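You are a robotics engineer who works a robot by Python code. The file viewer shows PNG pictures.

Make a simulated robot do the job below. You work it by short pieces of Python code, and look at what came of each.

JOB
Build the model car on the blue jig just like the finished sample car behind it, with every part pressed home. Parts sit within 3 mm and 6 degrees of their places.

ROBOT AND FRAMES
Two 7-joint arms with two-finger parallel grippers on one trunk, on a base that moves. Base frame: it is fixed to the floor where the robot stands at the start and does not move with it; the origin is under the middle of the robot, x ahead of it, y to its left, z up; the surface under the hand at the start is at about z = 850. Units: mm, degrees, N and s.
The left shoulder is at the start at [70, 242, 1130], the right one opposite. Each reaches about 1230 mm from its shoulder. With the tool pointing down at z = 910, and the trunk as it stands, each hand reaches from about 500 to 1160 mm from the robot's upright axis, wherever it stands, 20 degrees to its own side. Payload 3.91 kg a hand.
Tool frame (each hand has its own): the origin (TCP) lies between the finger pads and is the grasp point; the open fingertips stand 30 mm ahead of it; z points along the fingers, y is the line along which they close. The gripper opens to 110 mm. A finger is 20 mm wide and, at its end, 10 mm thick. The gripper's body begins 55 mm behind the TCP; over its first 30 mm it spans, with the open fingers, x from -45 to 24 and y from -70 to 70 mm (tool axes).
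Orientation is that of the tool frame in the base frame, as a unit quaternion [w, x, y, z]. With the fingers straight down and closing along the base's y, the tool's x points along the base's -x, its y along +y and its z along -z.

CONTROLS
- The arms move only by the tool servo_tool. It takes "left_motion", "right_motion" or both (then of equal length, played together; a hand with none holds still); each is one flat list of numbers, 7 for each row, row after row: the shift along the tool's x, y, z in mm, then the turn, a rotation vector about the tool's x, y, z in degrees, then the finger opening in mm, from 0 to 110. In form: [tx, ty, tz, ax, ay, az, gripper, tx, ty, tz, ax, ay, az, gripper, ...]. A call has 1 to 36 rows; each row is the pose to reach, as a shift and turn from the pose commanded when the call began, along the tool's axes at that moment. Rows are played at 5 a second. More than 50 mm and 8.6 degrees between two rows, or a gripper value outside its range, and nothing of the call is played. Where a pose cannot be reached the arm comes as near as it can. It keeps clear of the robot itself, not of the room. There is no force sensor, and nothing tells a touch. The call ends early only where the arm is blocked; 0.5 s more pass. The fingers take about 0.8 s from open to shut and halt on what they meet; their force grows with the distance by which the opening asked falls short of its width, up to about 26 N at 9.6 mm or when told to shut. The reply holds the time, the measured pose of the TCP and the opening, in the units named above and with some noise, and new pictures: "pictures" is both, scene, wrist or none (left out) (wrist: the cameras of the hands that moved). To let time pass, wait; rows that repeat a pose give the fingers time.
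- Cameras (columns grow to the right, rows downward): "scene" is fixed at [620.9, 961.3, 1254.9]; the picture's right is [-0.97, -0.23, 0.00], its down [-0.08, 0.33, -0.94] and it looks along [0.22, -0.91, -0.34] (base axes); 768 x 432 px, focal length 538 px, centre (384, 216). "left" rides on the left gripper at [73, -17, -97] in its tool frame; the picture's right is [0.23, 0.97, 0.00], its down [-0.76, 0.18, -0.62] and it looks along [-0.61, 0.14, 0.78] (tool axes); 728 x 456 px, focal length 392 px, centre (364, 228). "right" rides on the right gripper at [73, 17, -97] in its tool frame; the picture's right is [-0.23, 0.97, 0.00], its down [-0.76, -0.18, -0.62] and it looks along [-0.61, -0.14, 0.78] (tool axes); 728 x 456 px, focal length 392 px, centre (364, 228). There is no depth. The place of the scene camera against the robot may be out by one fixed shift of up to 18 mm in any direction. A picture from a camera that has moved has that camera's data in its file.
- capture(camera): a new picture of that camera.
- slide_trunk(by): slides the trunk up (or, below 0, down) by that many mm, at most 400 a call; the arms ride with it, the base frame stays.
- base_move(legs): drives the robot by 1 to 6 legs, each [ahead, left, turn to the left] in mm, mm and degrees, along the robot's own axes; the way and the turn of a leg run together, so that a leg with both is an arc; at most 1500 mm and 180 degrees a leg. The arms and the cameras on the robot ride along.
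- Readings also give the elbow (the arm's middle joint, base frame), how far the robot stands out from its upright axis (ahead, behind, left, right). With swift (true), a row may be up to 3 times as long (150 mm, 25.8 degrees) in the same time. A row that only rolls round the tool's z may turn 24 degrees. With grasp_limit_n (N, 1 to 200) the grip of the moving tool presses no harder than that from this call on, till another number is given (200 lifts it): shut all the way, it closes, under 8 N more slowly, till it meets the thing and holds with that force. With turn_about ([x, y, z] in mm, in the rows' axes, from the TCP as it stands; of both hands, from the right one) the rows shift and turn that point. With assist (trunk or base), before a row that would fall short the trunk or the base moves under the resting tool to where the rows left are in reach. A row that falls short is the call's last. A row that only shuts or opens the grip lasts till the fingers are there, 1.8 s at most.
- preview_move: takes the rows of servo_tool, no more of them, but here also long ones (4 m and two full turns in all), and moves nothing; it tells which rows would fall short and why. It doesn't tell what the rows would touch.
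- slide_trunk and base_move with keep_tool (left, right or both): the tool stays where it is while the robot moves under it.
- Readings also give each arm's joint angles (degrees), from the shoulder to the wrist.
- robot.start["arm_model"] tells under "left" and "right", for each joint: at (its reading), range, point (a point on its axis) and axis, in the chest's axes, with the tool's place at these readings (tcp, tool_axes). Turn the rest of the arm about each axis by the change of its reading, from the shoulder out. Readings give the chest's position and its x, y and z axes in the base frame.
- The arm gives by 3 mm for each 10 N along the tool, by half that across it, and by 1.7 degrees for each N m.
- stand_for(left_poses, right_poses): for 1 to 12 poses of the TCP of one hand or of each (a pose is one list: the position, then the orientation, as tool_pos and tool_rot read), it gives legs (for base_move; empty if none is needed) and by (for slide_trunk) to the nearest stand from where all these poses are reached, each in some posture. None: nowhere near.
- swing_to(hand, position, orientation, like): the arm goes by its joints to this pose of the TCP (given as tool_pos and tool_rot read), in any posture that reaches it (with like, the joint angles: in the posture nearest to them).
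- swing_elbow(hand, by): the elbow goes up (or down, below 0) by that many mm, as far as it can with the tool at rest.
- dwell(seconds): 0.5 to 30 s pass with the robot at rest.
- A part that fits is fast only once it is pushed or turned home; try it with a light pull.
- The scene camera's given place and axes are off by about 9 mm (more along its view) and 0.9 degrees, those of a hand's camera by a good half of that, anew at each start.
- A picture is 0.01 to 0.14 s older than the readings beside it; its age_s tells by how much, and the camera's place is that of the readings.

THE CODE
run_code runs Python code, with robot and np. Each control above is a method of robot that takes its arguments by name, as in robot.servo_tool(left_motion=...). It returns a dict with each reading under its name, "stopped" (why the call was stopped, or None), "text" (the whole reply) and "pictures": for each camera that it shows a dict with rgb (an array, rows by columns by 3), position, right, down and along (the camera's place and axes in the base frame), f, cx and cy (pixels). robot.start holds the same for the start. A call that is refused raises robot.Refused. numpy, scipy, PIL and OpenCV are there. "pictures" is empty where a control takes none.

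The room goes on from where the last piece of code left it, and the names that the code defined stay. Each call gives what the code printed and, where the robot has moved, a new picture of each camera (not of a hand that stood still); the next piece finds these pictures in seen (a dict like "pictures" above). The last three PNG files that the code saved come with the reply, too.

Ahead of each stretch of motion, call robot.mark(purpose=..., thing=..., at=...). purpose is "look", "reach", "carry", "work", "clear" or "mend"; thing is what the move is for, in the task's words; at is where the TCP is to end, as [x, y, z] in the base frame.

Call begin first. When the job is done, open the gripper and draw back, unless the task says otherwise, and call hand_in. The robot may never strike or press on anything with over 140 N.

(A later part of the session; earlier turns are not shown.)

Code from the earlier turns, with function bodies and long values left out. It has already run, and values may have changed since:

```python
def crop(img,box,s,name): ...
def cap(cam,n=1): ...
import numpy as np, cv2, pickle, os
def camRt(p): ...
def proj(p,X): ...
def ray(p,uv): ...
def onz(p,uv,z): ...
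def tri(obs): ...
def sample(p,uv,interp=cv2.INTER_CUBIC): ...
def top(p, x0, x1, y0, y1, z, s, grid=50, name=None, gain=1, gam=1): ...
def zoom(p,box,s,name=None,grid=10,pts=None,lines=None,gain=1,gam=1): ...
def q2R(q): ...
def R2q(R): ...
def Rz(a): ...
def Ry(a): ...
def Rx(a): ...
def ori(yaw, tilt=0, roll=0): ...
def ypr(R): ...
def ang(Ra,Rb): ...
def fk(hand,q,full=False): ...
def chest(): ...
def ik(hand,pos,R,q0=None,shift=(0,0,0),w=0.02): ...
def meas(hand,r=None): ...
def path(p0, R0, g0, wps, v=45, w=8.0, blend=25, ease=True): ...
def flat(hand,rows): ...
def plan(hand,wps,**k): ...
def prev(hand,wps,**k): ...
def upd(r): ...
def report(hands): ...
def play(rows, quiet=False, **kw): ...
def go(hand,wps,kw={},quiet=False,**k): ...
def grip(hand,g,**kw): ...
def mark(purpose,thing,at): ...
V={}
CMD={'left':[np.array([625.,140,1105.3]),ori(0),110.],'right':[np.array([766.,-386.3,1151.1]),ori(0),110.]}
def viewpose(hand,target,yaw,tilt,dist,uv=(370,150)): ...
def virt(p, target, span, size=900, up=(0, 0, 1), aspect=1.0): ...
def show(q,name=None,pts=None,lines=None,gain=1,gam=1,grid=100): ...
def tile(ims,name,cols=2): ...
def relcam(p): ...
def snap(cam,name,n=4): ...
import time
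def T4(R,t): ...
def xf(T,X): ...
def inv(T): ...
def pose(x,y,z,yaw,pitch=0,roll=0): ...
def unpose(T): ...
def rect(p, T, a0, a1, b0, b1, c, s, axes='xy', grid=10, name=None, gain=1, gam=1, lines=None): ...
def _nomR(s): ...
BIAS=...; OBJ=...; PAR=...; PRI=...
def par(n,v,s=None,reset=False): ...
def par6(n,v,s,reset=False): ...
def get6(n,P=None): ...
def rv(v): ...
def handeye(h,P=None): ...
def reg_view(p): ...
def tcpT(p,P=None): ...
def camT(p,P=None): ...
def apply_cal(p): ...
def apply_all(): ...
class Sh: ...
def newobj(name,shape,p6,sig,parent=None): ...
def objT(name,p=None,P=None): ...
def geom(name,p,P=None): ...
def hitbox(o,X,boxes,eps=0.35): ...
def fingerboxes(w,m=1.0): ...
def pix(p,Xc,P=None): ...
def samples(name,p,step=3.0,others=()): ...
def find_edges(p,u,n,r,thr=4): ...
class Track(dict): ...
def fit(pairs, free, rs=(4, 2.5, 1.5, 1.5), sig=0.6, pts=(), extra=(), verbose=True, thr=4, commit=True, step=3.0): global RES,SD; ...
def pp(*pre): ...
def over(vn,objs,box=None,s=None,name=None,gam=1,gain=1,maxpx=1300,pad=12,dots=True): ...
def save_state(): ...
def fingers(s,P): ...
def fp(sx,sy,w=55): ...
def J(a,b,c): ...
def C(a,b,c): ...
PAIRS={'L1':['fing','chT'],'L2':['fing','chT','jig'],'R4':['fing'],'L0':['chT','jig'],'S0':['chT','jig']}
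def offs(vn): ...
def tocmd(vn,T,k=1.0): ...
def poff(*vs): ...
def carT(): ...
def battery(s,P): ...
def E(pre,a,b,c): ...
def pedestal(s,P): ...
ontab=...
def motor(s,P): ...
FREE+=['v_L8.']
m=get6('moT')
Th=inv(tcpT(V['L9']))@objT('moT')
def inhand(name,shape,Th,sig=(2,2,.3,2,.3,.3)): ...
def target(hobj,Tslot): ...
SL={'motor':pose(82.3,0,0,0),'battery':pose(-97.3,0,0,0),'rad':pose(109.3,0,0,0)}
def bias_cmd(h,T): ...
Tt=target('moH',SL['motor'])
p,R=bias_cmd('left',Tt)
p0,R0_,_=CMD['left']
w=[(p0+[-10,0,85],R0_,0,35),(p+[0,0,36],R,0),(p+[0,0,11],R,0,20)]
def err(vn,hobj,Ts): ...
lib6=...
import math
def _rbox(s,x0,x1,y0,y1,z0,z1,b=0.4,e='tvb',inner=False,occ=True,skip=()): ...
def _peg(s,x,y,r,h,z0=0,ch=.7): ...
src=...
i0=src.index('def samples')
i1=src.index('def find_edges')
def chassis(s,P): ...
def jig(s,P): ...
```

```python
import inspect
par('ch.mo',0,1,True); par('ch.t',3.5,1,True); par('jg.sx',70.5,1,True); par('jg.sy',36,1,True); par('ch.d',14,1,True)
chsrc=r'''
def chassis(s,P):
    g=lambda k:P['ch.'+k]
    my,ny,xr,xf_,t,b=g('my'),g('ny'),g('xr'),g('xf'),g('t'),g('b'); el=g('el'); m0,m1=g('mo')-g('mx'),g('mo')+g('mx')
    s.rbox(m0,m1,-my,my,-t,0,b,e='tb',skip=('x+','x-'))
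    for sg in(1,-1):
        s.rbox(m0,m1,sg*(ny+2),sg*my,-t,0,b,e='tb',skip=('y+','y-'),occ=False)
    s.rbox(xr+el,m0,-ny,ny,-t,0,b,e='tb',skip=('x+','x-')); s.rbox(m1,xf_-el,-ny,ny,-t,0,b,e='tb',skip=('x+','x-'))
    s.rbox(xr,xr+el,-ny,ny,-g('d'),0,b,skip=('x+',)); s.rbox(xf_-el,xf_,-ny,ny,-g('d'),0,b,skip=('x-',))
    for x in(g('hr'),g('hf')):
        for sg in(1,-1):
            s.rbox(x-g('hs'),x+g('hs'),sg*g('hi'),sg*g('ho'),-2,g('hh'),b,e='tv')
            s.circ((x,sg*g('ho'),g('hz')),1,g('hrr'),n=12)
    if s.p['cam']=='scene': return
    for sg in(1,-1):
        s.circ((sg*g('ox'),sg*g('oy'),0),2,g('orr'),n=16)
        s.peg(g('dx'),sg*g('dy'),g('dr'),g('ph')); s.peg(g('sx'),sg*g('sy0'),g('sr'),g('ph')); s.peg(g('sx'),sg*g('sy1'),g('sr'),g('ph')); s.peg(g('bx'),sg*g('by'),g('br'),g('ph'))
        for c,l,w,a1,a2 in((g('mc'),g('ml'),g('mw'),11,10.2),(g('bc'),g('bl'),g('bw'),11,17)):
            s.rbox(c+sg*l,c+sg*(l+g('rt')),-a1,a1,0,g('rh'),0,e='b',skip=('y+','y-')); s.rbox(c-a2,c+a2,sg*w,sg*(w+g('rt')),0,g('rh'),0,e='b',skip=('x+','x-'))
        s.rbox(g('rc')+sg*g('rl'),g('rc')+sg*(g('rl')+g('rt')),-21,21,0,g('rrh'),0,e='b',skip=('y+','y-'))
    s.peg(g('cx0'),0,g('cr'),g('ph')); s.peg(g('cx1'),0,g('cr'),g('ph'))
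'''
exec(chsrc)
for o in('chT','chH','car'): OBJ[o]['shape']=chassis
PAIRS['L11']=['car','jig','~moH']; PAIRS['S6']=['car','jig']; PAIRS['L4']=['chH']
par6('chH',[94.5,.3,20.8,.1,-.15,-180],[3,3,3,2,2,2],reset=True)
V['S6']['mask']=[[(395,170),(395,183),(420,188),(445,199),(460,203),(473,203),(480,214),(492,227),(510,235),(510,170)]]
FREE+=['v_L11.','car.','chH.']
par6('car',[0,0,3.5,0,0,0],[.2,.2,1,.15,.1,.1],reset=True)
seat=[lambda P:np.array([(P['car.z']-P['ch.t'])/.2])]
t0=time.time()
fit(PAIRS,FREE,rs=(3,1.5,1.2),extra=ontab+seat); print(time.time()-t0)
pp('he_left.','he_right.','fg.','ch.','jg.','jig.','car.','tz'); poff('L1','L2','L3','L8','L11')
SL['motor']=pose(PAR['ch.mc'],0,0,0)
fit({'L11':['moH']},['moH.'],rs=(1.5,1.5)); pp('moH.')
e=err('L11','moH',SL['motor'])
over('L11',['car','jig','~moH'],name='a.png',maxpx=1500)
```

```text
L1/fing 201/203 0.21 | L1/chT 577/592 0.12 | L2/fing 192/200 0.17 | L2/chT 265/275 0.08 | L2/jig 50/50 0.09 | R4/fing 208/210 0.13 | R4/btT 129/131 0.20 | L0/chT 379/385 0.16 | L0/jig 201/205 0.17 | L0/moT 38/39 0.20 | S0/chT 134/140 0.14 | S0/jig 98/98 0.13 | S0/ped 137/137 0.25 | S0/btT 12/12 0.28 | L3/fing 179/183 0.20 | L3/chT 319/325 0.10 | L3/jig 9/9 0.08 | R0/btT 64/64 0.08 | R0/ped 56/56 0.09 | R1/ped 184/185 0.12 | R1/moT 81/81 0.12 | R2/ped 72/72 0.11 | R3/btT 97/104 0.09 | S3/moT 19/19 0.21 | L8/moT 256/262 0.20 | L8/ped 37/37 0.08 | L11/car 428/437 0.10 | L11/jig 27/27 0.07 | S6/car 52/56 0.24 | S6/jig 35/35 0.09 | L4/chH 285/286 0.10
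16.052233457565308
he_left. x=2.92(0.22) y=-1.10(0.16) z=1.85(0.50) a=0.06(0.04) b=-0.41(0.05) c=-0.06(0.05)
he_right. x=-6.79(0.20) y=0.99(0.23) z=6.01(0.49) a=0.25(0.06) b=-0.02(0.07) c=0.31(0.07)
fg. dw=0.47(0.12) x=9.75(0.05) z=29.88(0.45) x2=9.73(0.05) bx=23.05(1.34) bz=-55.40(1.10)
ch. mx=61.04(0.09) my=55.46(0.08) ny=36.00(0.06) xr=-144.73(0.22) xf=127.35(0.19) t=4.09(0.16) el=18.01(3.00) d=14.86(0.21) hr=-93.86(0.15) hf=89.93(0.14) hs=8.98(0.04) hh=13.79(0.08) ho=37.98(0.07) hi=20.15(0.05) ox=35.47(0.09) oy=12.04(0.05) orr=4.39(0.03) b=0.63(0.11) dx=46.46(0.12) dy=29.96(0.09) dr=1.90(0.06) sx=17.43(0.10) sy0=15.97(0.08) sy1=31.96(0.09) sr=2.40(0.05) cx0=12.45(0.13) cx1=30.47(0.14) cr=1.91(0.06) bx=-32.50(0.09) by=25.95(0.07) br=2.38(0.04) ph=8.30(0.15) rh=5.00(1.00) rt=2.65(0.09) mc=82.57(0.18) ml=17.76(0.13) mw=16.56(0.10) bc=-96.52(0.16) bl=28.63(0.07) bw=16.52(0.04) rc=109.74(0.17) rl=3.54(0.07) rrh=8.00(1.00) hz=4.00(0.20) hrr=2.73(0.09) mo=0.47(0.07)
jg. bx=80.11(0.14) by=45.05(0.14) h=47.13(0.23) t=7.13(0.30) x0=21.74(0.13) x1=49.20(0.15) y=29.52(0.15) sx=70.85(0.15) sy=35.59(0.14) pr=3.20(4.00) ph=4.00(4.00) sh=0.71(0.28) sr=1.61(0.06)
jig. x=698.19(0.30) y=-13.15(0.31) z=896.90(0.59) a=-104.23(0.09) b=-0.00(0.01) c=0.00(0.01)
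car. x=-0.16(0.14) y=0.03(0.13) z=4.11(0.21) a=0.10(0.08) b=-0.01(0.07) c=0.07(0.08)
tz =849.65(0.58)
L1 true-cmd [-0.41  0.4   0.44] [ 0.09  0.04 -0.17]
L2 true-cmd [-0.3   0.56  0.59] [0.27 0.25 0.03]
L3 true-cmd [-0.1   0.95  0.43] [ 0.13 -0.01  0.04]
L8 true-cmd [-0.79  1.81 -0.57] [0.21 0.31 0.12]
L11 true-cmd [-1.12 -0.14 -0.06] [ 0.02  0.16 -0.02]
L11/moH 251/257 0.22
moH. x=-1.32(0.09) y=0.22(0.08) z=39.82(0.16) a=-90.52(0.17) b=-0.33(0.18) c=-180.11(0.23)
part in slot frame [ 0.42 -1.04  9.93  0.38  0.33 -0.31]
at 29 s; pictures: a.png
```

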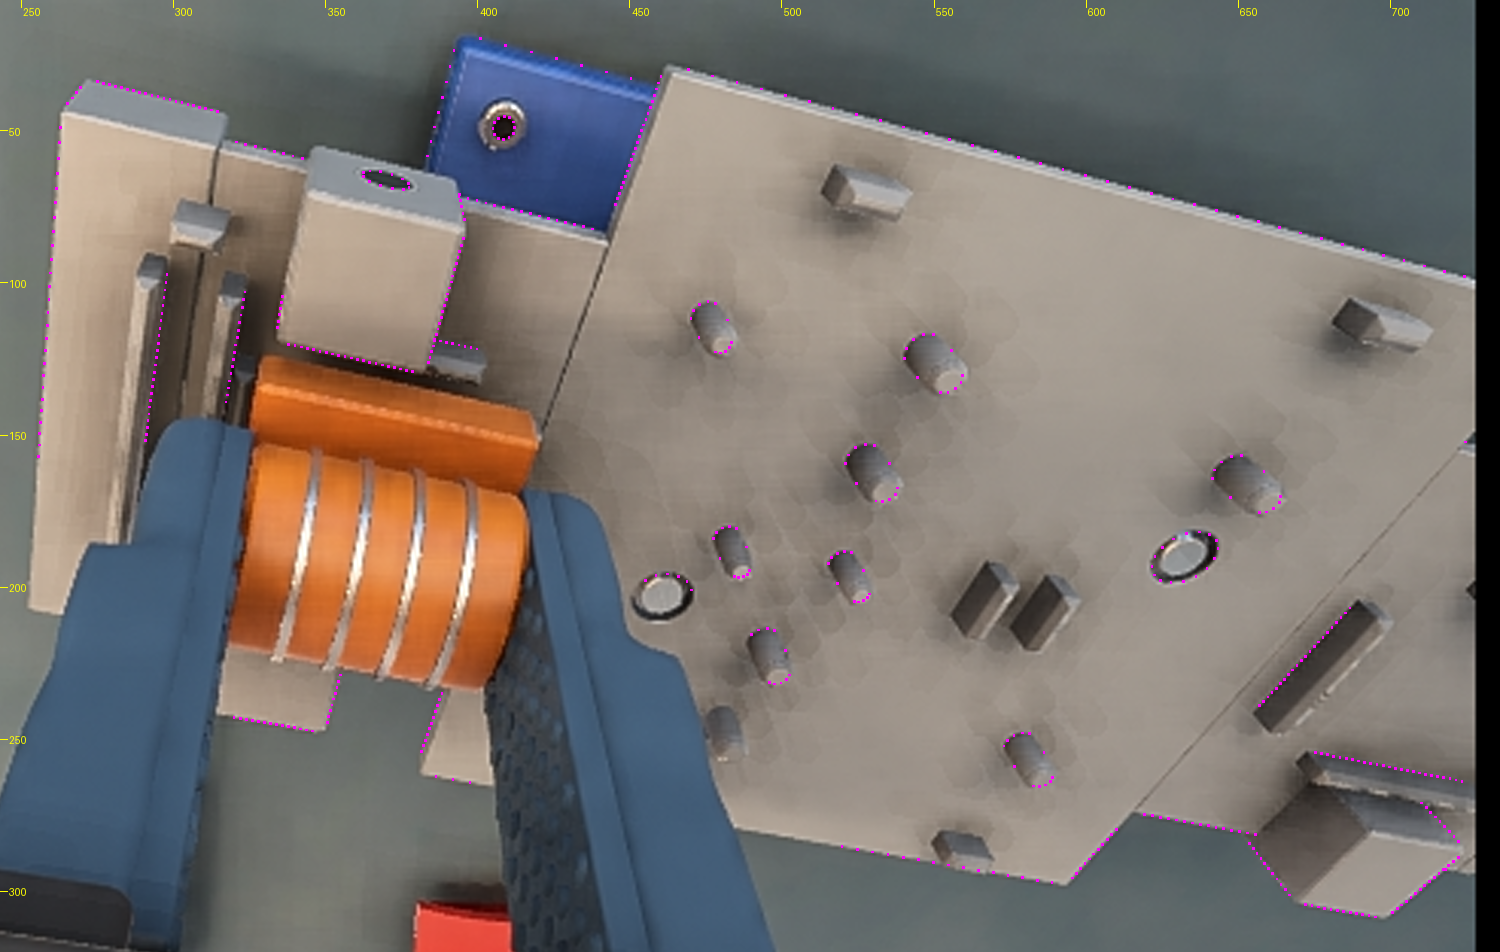

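```python
lib7=r'''
def err(vn,hobj,Ts,quiet=False):
    e=unpose(inv(objT('car')@Ts)@objT(hobj,V[vn]))
    if not quiet: print(vn,'part in slot frame',np.round(e,2))
    return e
def seatcmd(vn,hobj,Ts,tilt=True):
    # commanded pose that puts the held part at its slot, from what view vn shows
    p=V[vn]; Tp=objT(hobj,p); Tg=objT('car')@Ts
    if not tilt:
        e=unpose(inv(Tg)@Tp); Tg=Tg@pose(0,0,0,0,e[4],e[5])
    D=Tg@inv(Tp); Tt=D@tcpT(p); dp,dR=offs(vn)
    return Tt[:3,3]-dp,dR.T@Tt[:3,:3]
def insert(hand,ps,Rs,axis,depths,g=None):
    g=CMD[hand][2] if g is None else g; axis=np.array(axis,float)
    return play({hand:[(ps-axis*d,Rs,g) for d in depths]})
NV={'left':11,'right':4,'scene':6}
def shot(cam,n=4,touch=False):
    NV[cam]+=1; name=cam[0].upper()+str(NV[cam]); p=snap(cam,name,n)
    if touch and cam!='scene':
        p['touch']=True; reg_view(p); par6('v_'+name,[0]*6,[1.2,1.2,1.2,.3,.3,.3],reset=True); apply_cal(p)
    return name
def locate(vn,hobj,Ts,extra=(),rs=(4,2,1.2),hs=(2,1.2,1.2),verbose=True):
    fit({vn:[hobj]},[hobj+'.'],rs=hs,verbose=verbose)
    fit({vn:['car','jig','~'+hobj]+list(extra)+['~'+o for o in DONE if o not in extra]},['v_'+vn+'.'],rs=rs,verbose=verbose)
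    if verbose: pp(hobj+'.')
    poff(vn); return err(vn,hobj,Ts)
DONE=[]
'''
open('lib7.py','w').write(lib7); exec(lib7)
DOWN=np.array([0,0,-1.])
ps,Rs=seatcmd('L11','moH',SL['motor'],tilt=False)
mark('work','motor',ps)
insert('left',ps,Rs,DOWN,[8,5,2,-1,-4])
v=shot('left',touch=True); locate(v,'moH',SL['motor'])
```

```text
left at [678.  -90.7 941.6] ypr [-14.7  -0.    0. ] w 31.0 | meas-cmd [0.02 2.14 4.7 ] [-0.01  0.03 -0.08] q [87.0, 21.3, -85.9, 106.6, -92.4, 93.5, -109.5]
L12/moH 213/256 0.31
L12/car 428/437 0.11 | L12/jig 28/28 0.04
moH. x=-1.69(0.00) y=0.31(0.00) z=40.11(0.00) a=-90.83(0.00) b=-0.24(0.00) c=-179.82(0.00)
L12 true-cmd [-1.14  0.08  3.76] [-0.06  0.1  -0.16]
L12 part in slot frame [-0.25  0.36 -0.47  0.18  0.18  0.06]
at 31 s; pictures: scene, left
```

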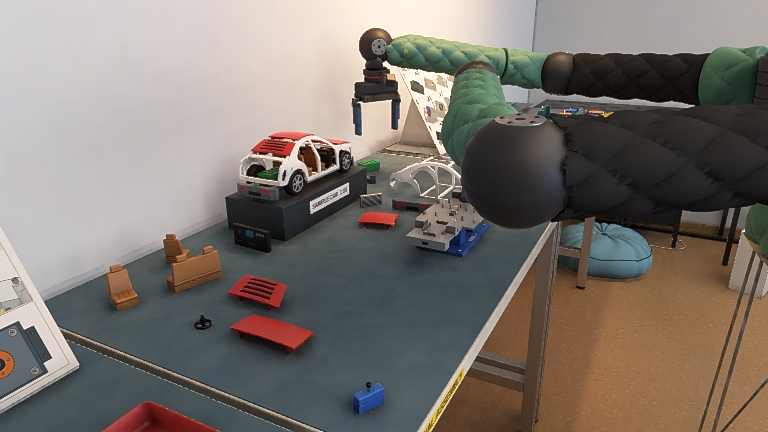

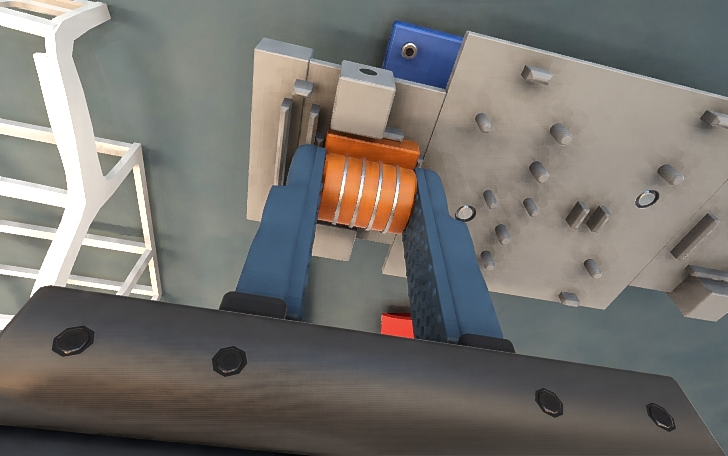

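```python
mark('work','motor',ps+[0,0,2.5])
insert('left',ps,Rs,DOWN,[2.5])
v=shot('left',touch=True)
fit({v:['moH','~car']},['moH.'],rs=(1.5,1.2)); fit({v:['car','jig','~moH']},['v_'+v+'.'],rs=(3,1.5,1.2)); pp('moH.');poff(v); err(v,'moH',SL['motor'])
```

```text
left at [678.1 -92.  943.4] ypr [-14.59  -0.14   0.21] w 31.0 | meas-cmd [ 0.12  0.84 -0.  ] [0.24 0.12 0.03] q [87.2, 21.2, -85.8, 106.6, -92.1, 93.8, -109.4]
L13/moH 212/233 0.28
L13/car 437/443 0.11 | L13/jig 27/27 0.09
moH. x=-1.58(0.00) y=0.25(0.00) z=40.03(0.00) a=-90.69(0.00) b=-0.20(0.00) c=-179.85(0.00)
L13 true-cmd [-0.48 -0.21 -0.68] [ 0.13  0.25 -0.13]
L13 part in slot frame [-0.17  0.81  1.66  0.07  0.29 -0.17]
at 31 s; pictures: scene
```

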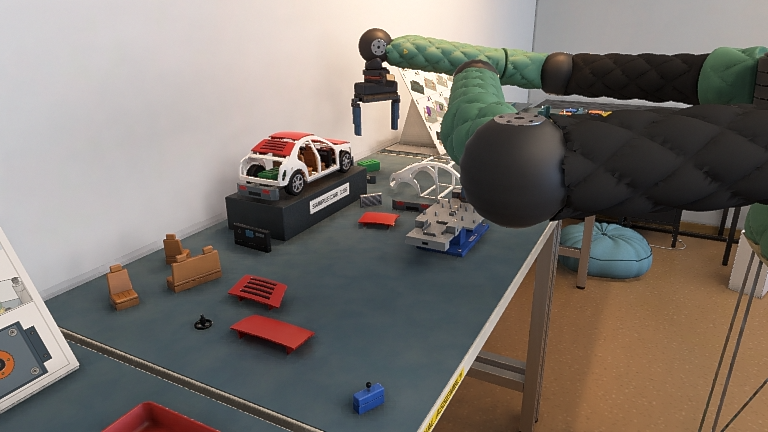

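```python
def locate(vn,hobj,Ts,extra=(),rs=(4,2,1.2),hs=(1.5,1.2),verbose=True):
    oth=['~'+o for o in DONE if o not in extra]
    fit({vn:['car','jig','~'+hobj]+list(extra)+oth},['v_'+vn+'.'],rs=rs,verbose=False)
    fit({vn:[hobj,'~car']+['~'+o for o in DONE]},[hobj+'.'],rs=hs,verbose=verbose)
    if verbose: pp(hobj+'.')
    fit({vn:['car','jig','~'+hobj]+list(extra)+oth},['v_'+vn+'.'],rs=rs[-1:],verbose=verbose)
    poff(vn); return err(vn,hobj,Ts)
ps=ps+objT('car')[:3,:3]@np.array([0.1,-0.5,0])
mark('work','motor',ps)
insert('left',ps,Rs,DOWN,[-1,-4,-7.5,-7.5])
v=shot('left',touch=True); locate(v,'moH',SL['motor'])
```

```text
left at [676.2 -92.  941.4] ypr [-1.459e+01  1.100e-01  1.000e-02] w 31.0 | meas-cmd [-1.27  0.81  8.  ] [-0.02 -0.08  0.03] q [86.9, 21.2, -85.9, 106.6, -92.5, 93.5, -109.5]
L14/moH 202/223 0.32
moH. x=-1.64(0.13) y=0.26(0.10) z=40.04(0.17) a=-90.75(0.19) b=-0.21(0.21) c=-179.84(0.29)
L14/car 431/436 0.12 | L14/jig 28/28 0.08
L14 true-cmd [-0.57 -0.27  7.16] [-0.07 -0.02 -0.13]
L14 part in slot frame [ 0.1   0.52 -0.5   0.12  0.17  0.16]
at 32 s; pictures: scene
```

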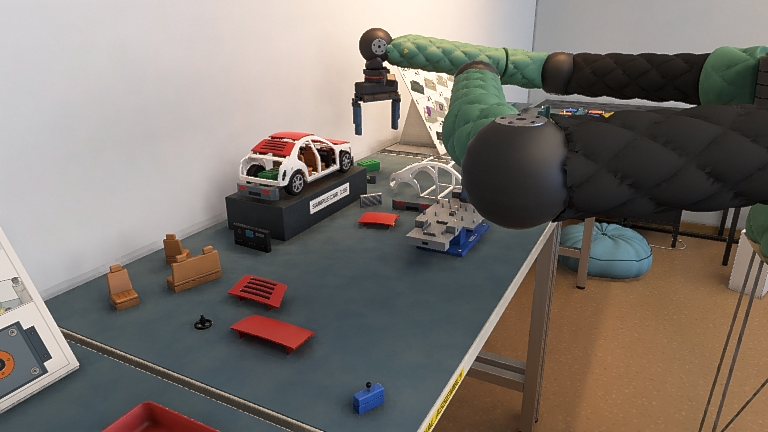

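```python
mark('work','motor',ps+[0,0,2.5])
insert('left',ps,Rs,DOWN,[-2,2.5])
v=shot('left',touch=True); locate(v,'moH',SL['motor'])
over(v,['car','moH'],box=(240,30,500,280),name='a.png')
```

```text
left at [677.5 -92.3 944.5] ypr [-14.7   -0.24   0.08] w 31.0 | meas-cmd [0.03 0.51 1.1 ] [ 0.14  0.25 -0.08] q [87.2, 21.2, -85.8, 106.6, -92.1, 93.8, -109.4]
L15/moH 209/233 0.26
moH. x=-1.55(0.12) y=0.23(0.08) z=40.01(0.17) a=-90.62(0.18) b=-0.20(0.18) c=-179.87(0.28)
L15/car 431/443 0.11 | L15/jig 27/27 0.06
L15 true-cmd [-0.38 -0.33 -0.17] [ 0.12  0.2  -0.16]
L15 part in slot frame [ 0.04  0.45  2.2  -0.03  0.29 -0.13]
at 33 s; pictures: scene, a.png
```

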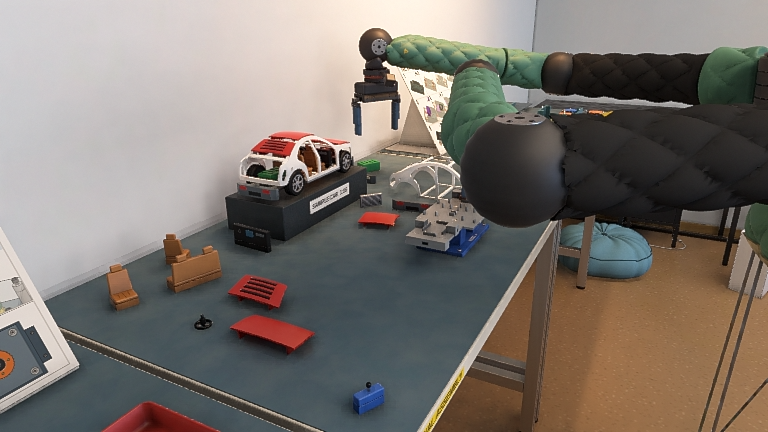

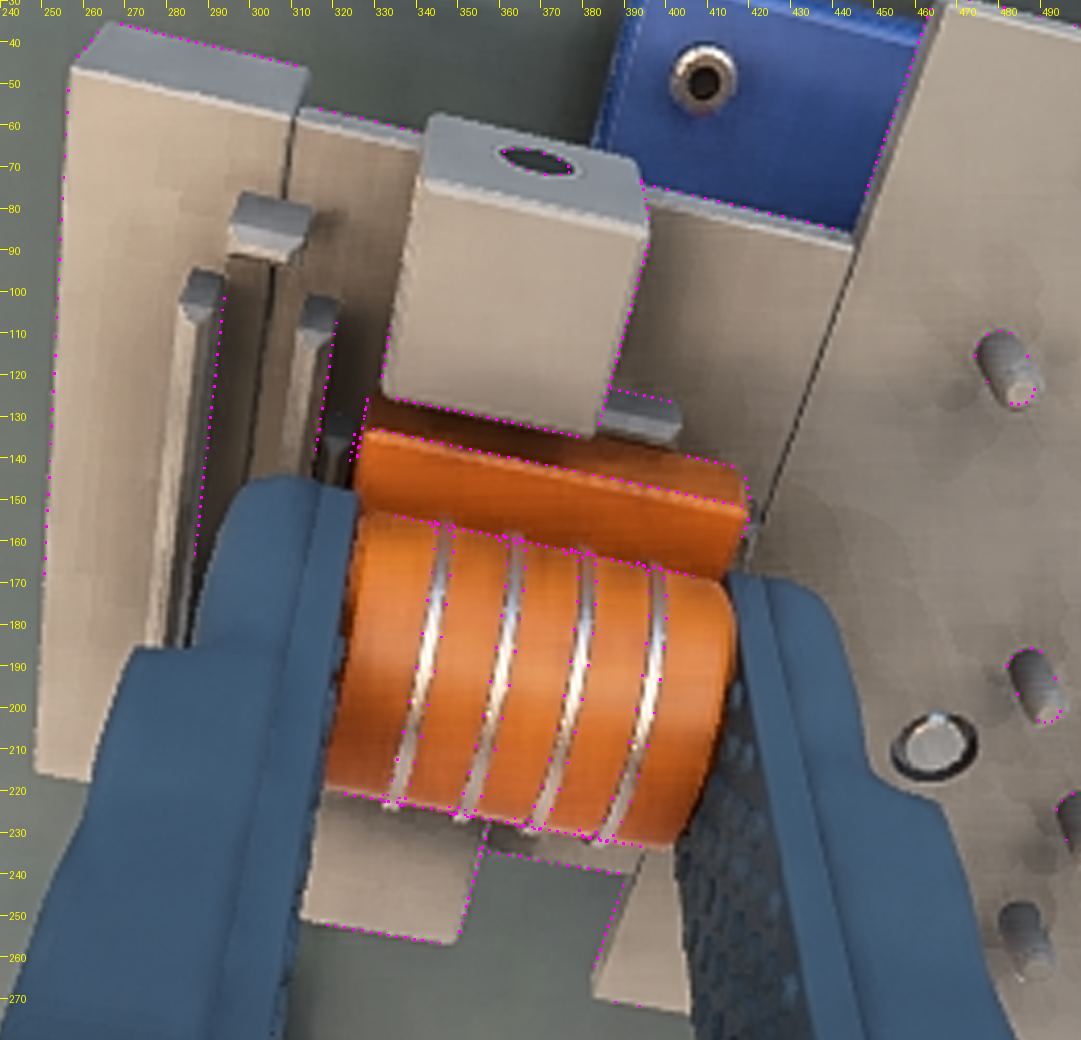

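```python
Tc=objT('car')
tile([rect(V[v],Tc,95,122,-4,16,-21,24,axes='xz',grid=2) for v in('L11','L15')]+[rect(V[v],Tc,95,122,-30,-10,z,24,grid=2) for v,z in(('L11',10),('L15',10))]+[rect(V[v],objT('chT'),95,122,-30,-10,z,24,grid=2) for v,z in(('L1',10),('L1',8))],'a.png')
for v in('L12','L14'): print(v,'tip height over plate',np.round(xf(inv(Tc)@tcpT(V[v]),[(0,-16,30),(0,-25,30),(0,16,30)]),2))
zoom(V['L14'],(260,70,350,190),9,'b.png')
```

```text
L12 tip height over plate [[ 98.6   -1.5    9.66]
 [107.6   -1.6    9.67]
 [ 66.61  -1.13   9.63]]
L14 tip height over plate [[ 98.9   -1.3    9.56]
 [107.89  -1.39   9.56]
 [ 66.9   -0.95   9.53]]
at 33 s; pictures: a.png, b.png
```

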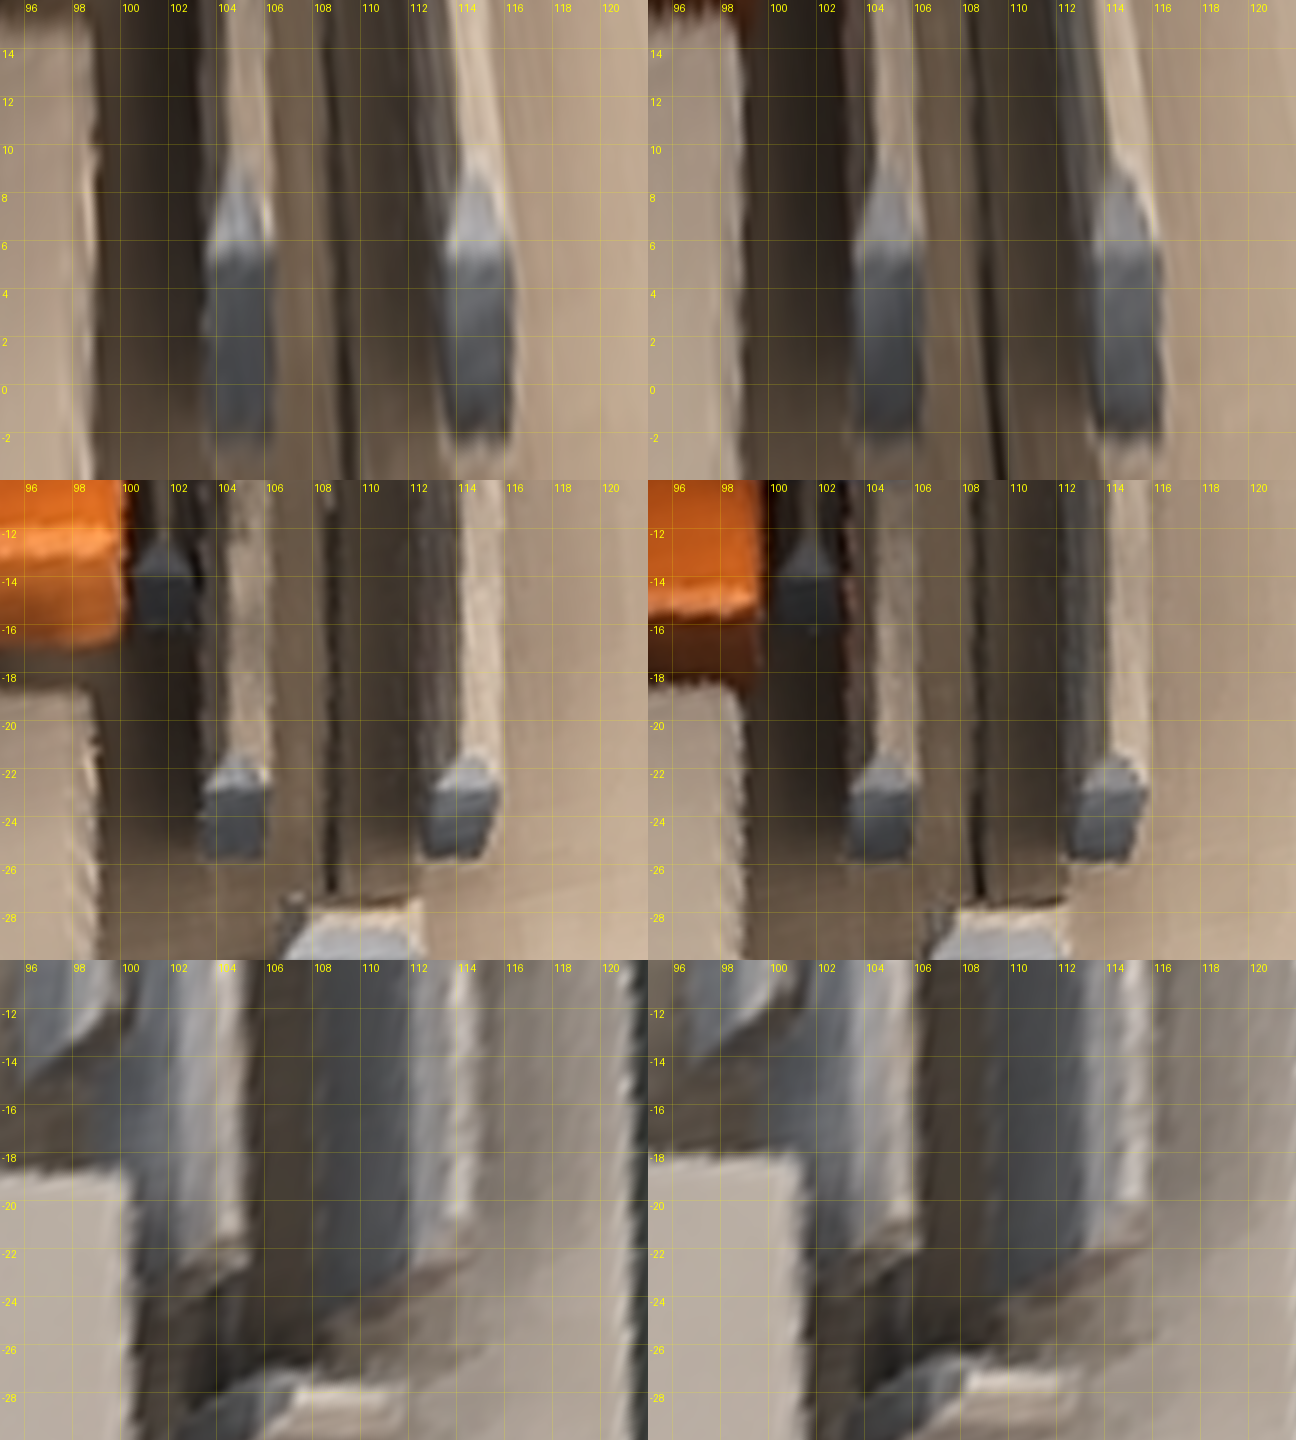

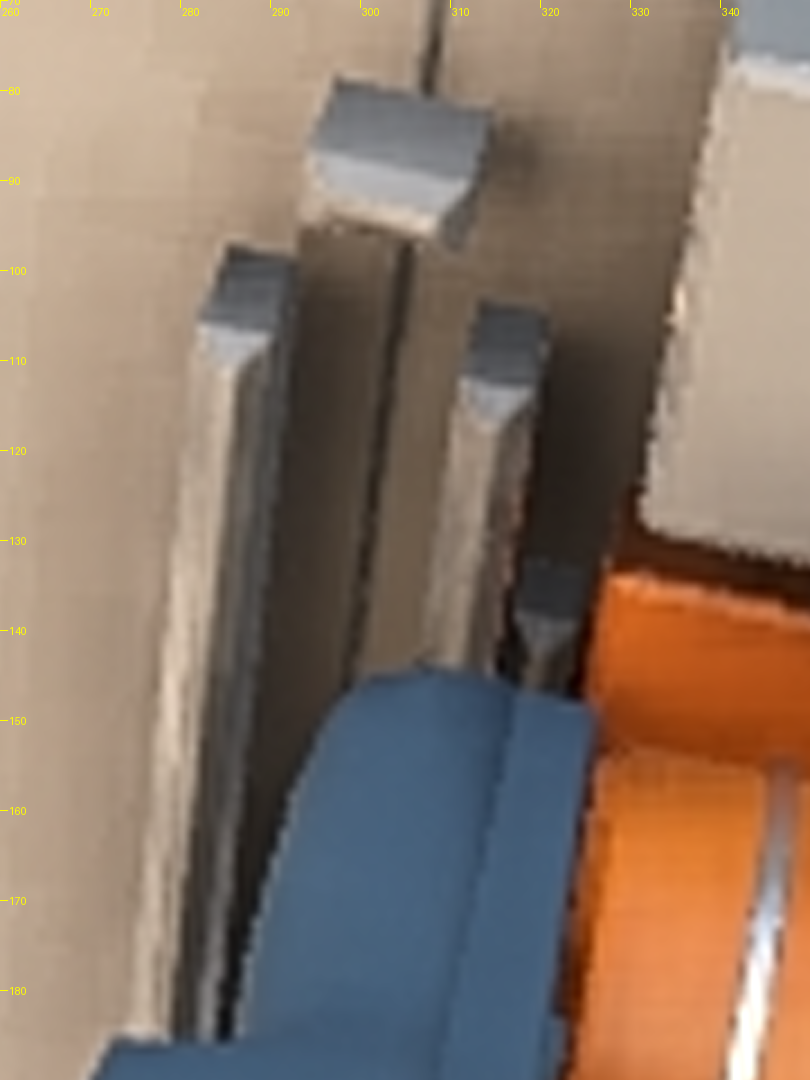

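```python
mark('mend','motor',ps+[0,0,4])
play({'left':[(ps+[0,0,0.2],Rs,0)]},quiet=True)
grip('left',38,quiet=True)
play({'left':[(ps+[0,0,4],Rs,38)]},quiet=True)
grip('left',0,quiet=True)
ps=ps+[0,0,4]
mark('work','motor',ps)
insert('left',ps,Rs,DOWN,[-2.5,-5,-5])
PAR['moH.z']+=4; PRI['moH.z']=(PAR['moH.z'],.5); PRI['moH.x']=(PAR['moH.x'],1)
v=shot('left',touch=True); locate(v,'moH',SL['motor'],hs=(3,1.5,1.2))
insert('left',ps,Rs,DOWN,[-1,2.5])
v=shot('left',touch=True); locate(v,'moH',SL['motor'])
```

```text
left at [677.9 -93.4 945.9] ypr [-1.47e+01  1.00e-02 -1.10e-01] w 30.7 | meas-cmd [ 0.43 -0.59  6.  ] [-0.12  0.05 -0.08] q [87.1, 21.3, -85.6, 106.6, -92.1, 93.7, -109.5]
L16/moH 202/225 0.31
moH. x=-1.14(0.13) y=0.27(0.10) z=44.25(0.20) a=-90.75(0.20) b=-0.12(0.20) c=-179.81(0.29)
L16/car 424/441 0.11 | L16/jig 27/27 0.10
L16 true-cmd [-0.36 -0.47  4.86] [-0.21  0.13 -0.15]
L16 part in slot frame [ 0.36  0.2  -0.52  0.11 -0.09  0.08]
left at [677.9 -91.  946.9] ypr [-14.59   0.14  -0.21] w 30.7 | meas-cmd [ 0.43  1.81 -0.5 ] [-0.25 -0.05  0.03] q [87.2, 21.5, -85.4, 106.8, -92.0, 93.7, -109.4]
L17/moH 211/237 0.30
moH. x=-1.04(0.13) y=0.21(0.08) z=44.18(0.19) a=-90.62(0.18) b=-0.03(0.17) c=-179.81(0.28)
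L17/car 445/455 0.11 | L17/jig 27/27 0.11
L17 true-cmd [-0.3   0.31 -0.48] [-0.37  0.06 -0.1 ]
L17 part in slot frame [-0.24  0.05  1.72  0.04 -0.32  0.18]
at 37 s; pictures: scene, left
```

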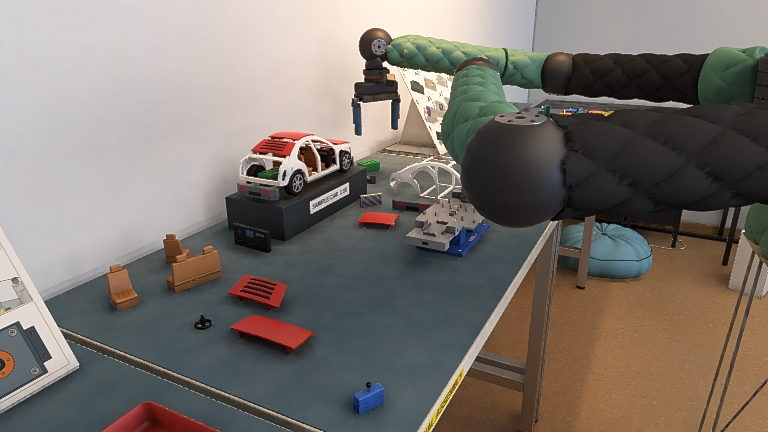

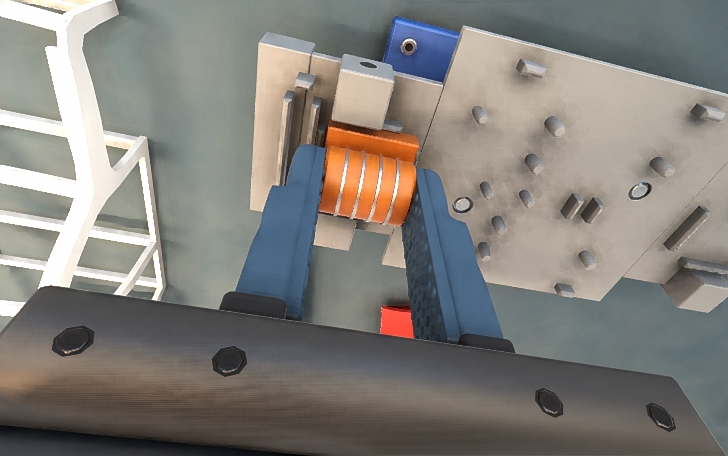

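```python
Tp=objT('ped')
X,e=tri([(V['R1'],(408.5,67.5)),(V['R2'],(183,103))]); print('front hub cap',np.round(xf(inv(Tp),X),2),e)
X,e=tri([(V['R1'],(441.5,80.5)),(V['R2'],(236.7,83.7))]); print('plate corner bottom',np.round(xf(inv(Tp),X),2),e)
X,e=tri([(V['S0'],(297.5,183.2)),(V['R2'],(527.5,60.5))]); print('rear hub cap',np.round(xf(inv(Tp),X),2),e)
X,e=tri([(V['R1'],(434,182.3)),(V['R2'],(328.5,176)),(V['R3'],(460,74))]); print('knob',np.round(xf(inv(Tp),X),2),e)
zoom(V['R3'],(350,35,405,125),14,'a.png',gam=.5,gain=1.6)
```

```text
front hub cap [ 94.6  -55.12  95.32] [[0.0, -0.4], [0.3, 0.4]]
plate corner bottom [ 65.63 -55.72  87.75] [[0.1, -0.9], [0.6, 0.9]]
rear hub cap [-89.13 -54.56  94.45] [[-0.0, -0.0], [-0.0, -0.2]]
knob [ 25.76   1.15 117.35] [[-0.3, 0.2], [1.0, 0.1], [-1.1, -0.5]]
at 37 s; pictures: a.png
```

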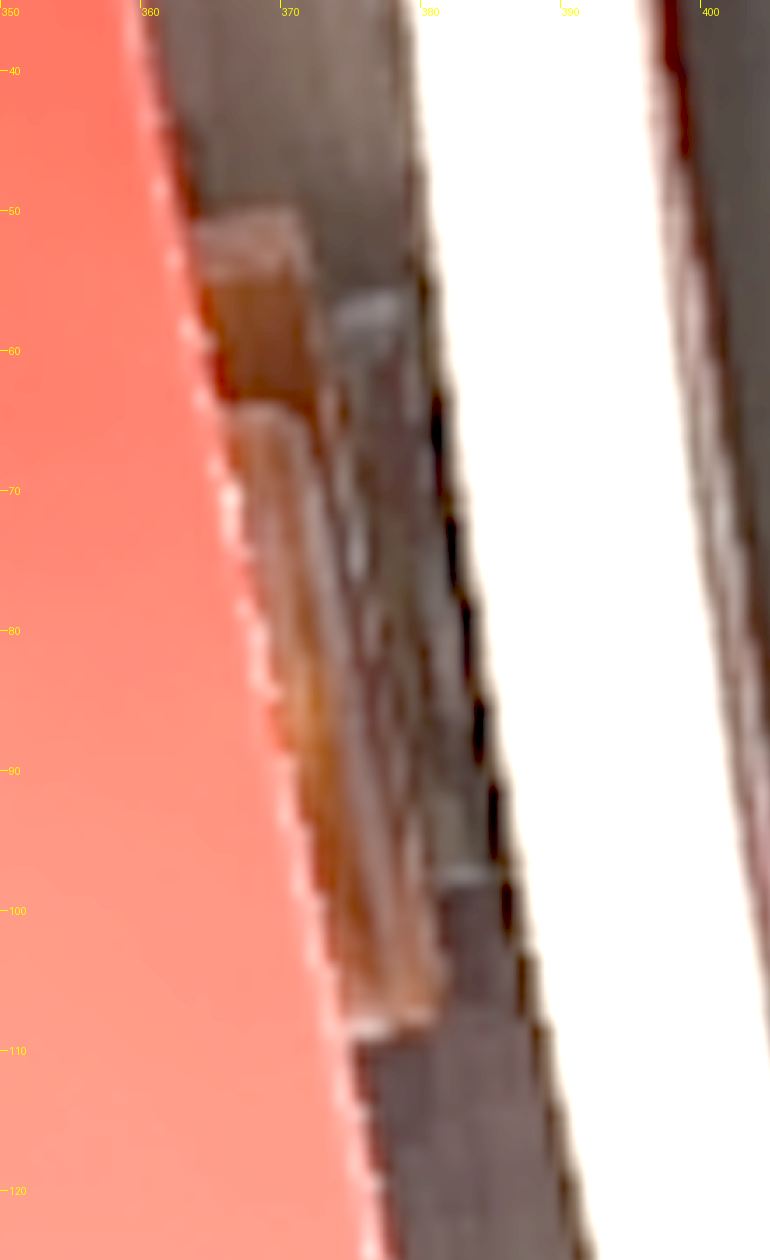

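```python
newobj('sam',chassis,[4.7,0.3,91,0,0,0],[3,3,3,1,.1,.1],'ped')
Tm=objT('sam')@pose(82.57,0,0,0)
print('cam in motor frame R3',np.round(xf(inv(Tm),V['R3']['position']),1))
Tl=objT('moT')@pose(0,0,0,180)
print('cam L8',np.round(xf(inv(Tl),V['L8']['position']),1),'R1',np.round(xf(inv(Tl),V['R1']['position']),1),'L9',np.round(xf(inv(Tl),V['L9']['position']),1))
I=[rect(V['R3'],Tm,-24,-6,-26,22,17.5,22,grid=2,gam=.55,gain=1.5),rect(V['L8'],Tl@T4(np.diag([1,-1,1.]),[0,0,0]),-24,-6,-26,22,17.5,22,grid=2,gam=.8),rect(V['L8'],objT('moT'),-24,-6,-26,22,17.5,22,grid=2,gam=.8),rect(V['R1'],Tl@T4(np.diag([1,-1,1.]),[0,0,0]),-24,-6,-26,22,17.5,22,grid=2,gam=.8)]
tile(I,'a.png',4)
```

```text
cam in motor frame R3 [-27.1 -62.  243.3]
cam L8 [-19.1  74.2 184.8] R1 [-25.5 347.3 300. ] L9 [-19.9  76.2 135.1]
at 37 s; pictures: a.png
```

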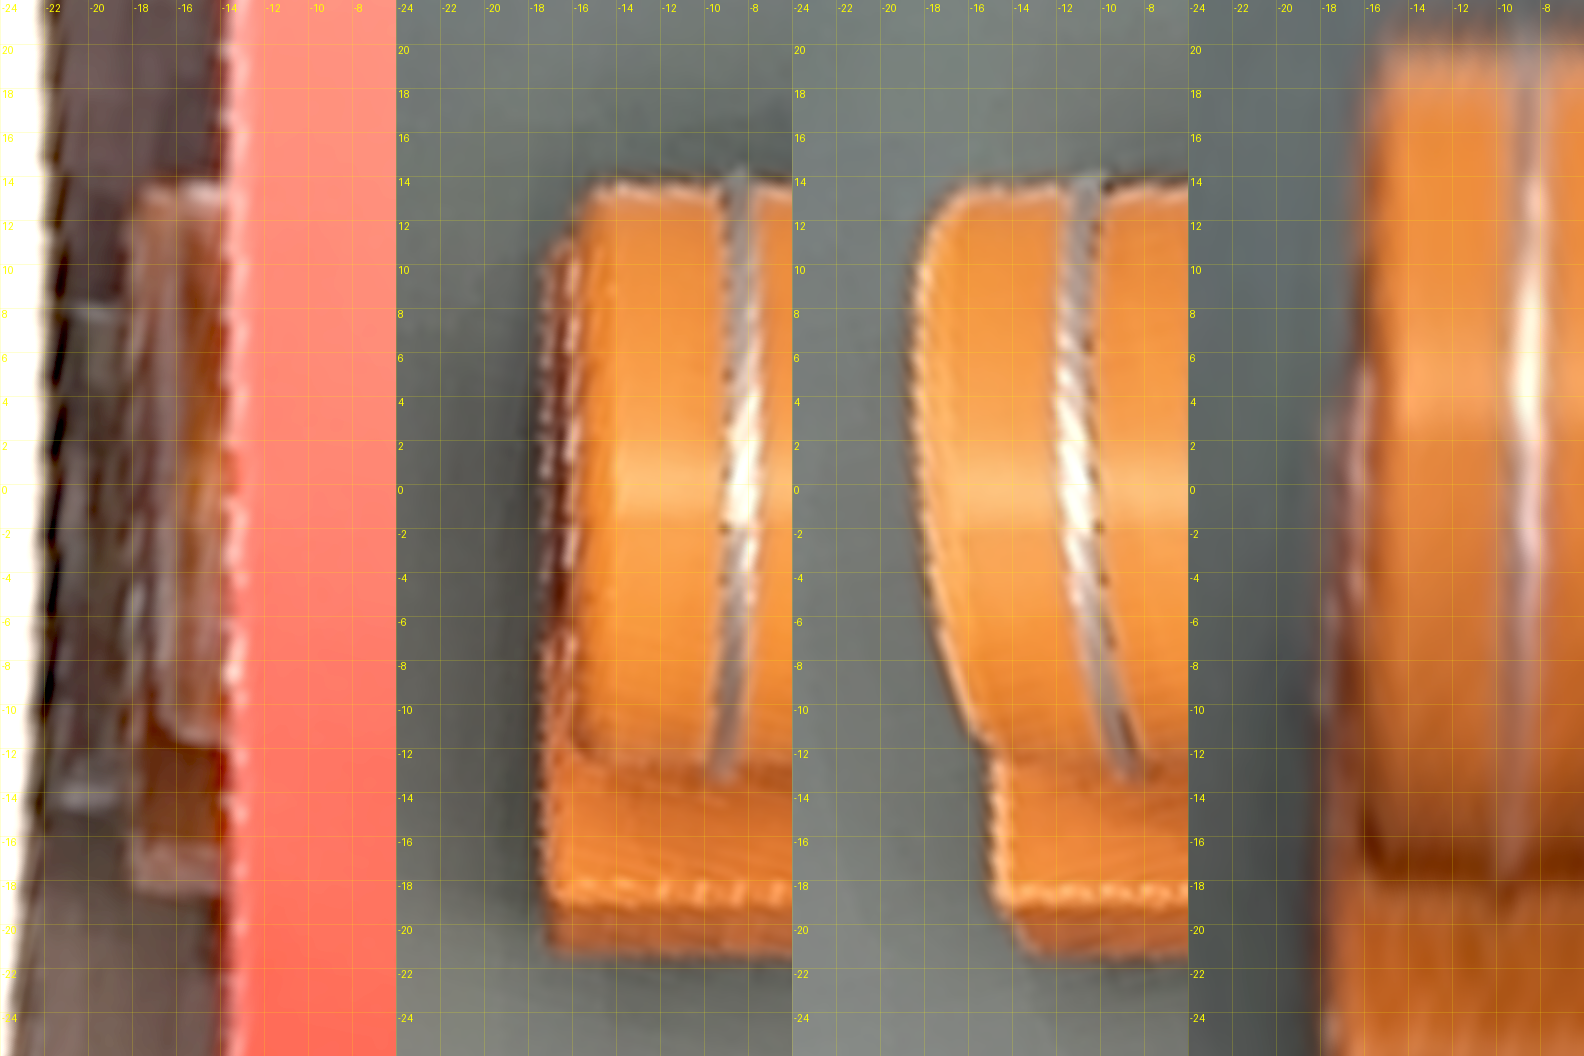

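```python
mark('work','motor',ps)
insert('left',ps,Rs,DOWN,[-1,-4,-5,-2,0,1.2])
v=shot('left',touch=True); locate(v,'moH',SL['motor'])
```

```text
left at [677.5 -91.6 945.7] ypr [-14.71  -0.21  -0.14] w 30.7 | meas-cmd [ 0.03  1.21 -0.4 ] [-0.09  0.28 -0.08] q [87.1, 21.3, -85.5, 106.7, -92.0, 93.7, -109.5]
L18/moH 202/225 0.33
moH. x=-1.13(0.13) y=0.30(0.10) z=44.24(0.20) a=-90.86(0.20) b=-0.17(0.21) c=-179.81(0.29)
L18/car 440/449 0.11 | L18/jig 27/27 0.07
L18 true-cmd [-0.15 -0.19 -1.22] [-0.18  0.23 -0.17]
L18 part in slot frame [ 0.01  0.24 -0.39  0.2  -0.04 -0.03]
at 38 s; pictures: scene
```

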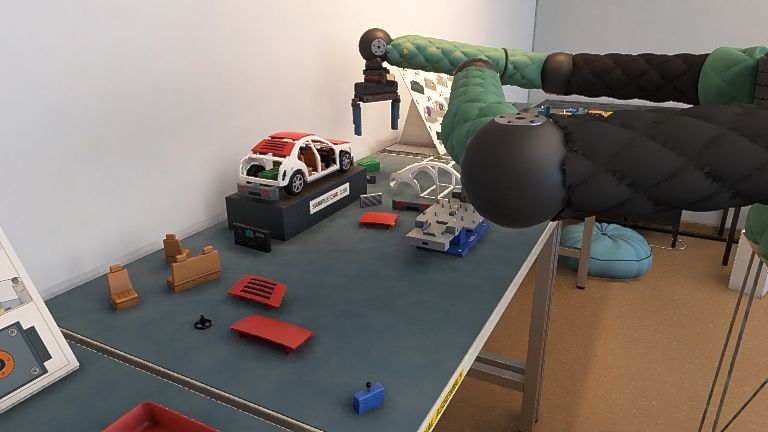

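```python
newobj('moC',motor,[82.57,0,0,0,0,0],[.3,.3,.3,.3,.1,.1],'car'); DONE.append('moC'); save_state()
S=V['S0']; tz=PAR['tz']
for nm,uv in [('dash FL bottom',(235.3,243)),('dash FR bottom',(268.3,252)),('dash back R bottom',(271.2,251)),('bench back near-left',(176,292.7)),('bench back right',(222,276.5)),('bench front left',(167.5,285)),('seat2 back',(166.3,263.5)),('seat1 a',(117,310.3)),('seat1 b',(139.3,304.5)),('seat1 c',(111,301)),('steer',(203,324.5)),('console a',(359.3,414)),('console b',(384.3,401.5)),('console c',(353.5,408))]:
    X=onz(S,uv,tz); print(nm,np.round(X,1),np.round(xf(inv(objT('ped')),X),1))
tile([zoom(V['L8'],(0,150,230,330),3.2,gam=.5),zoom(V['L10'],(80,220,230,330),5,gam=.5),zoom(V['R2'],(590,0,728,80),5,gam=.5),zoom(S,(95,225,235,320),5.5,gam=.8)],'a.png')
r=robot.preview_move(left_motion=[30,0,-30,0,0,20,30]); print(r['text'])
```

```text
dash FL bottom [1098.4  104.3  849.6] [-2.08e+02  9.40e+00 -1.00e-01]
dash FR bottom [1020.   128.8  849.6] [-2.122e+02 -7.260e+01 -1.000e-01]
dash back R bottom [1016.7  123.5  849.6] [-2.063e+02 -7.450e+01 -1.000e-01]
bench back near-left [1094.7  302.9  849.6] [-3.995e+02 -4.340e+01 -2.000e-01]
bench back right [1052.9  236.7  849.6] [-3.249e+02 -6.750e+01 -2.000e-01]
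bench front left [1122.8  283.3  849.6] [-3.874e+02 -1.130e+01 -2.000e-01]
seat2 back [1172.2  213.1  849.6] [-3.317e+02  5.390e+01 -2.000e-01]
seat1 a [1147.9  369.7  849.6] [-4.773e+02 -8.400e+00 -2.000e-01]
seat1 b [1126.9  347.6  849.6] [-4.508e+02 -2.320e+01 -2.000e-01]
seat1 c [1175.3  348.   849.6] [-4.631e+02  2.360e+01 -2.000e-01]
steer [1004.8  376.3  849.6] [-4.482e+02 -1.487e+02 -2.000e-01]
console a [744.5 500.2 849.6] [-5.038e+02 -4.316e+02 -2.000e-01]
console b [722.8 474.6 849.6] [-4.736e+02 -4.463e+02 -2.000e-01]
console c [753.2 492.5 849.6] [-4.985e+02 -4.212e+02 -2.000e-01]
every row is in reach
at 38 s; pictures: scene, a.png
```

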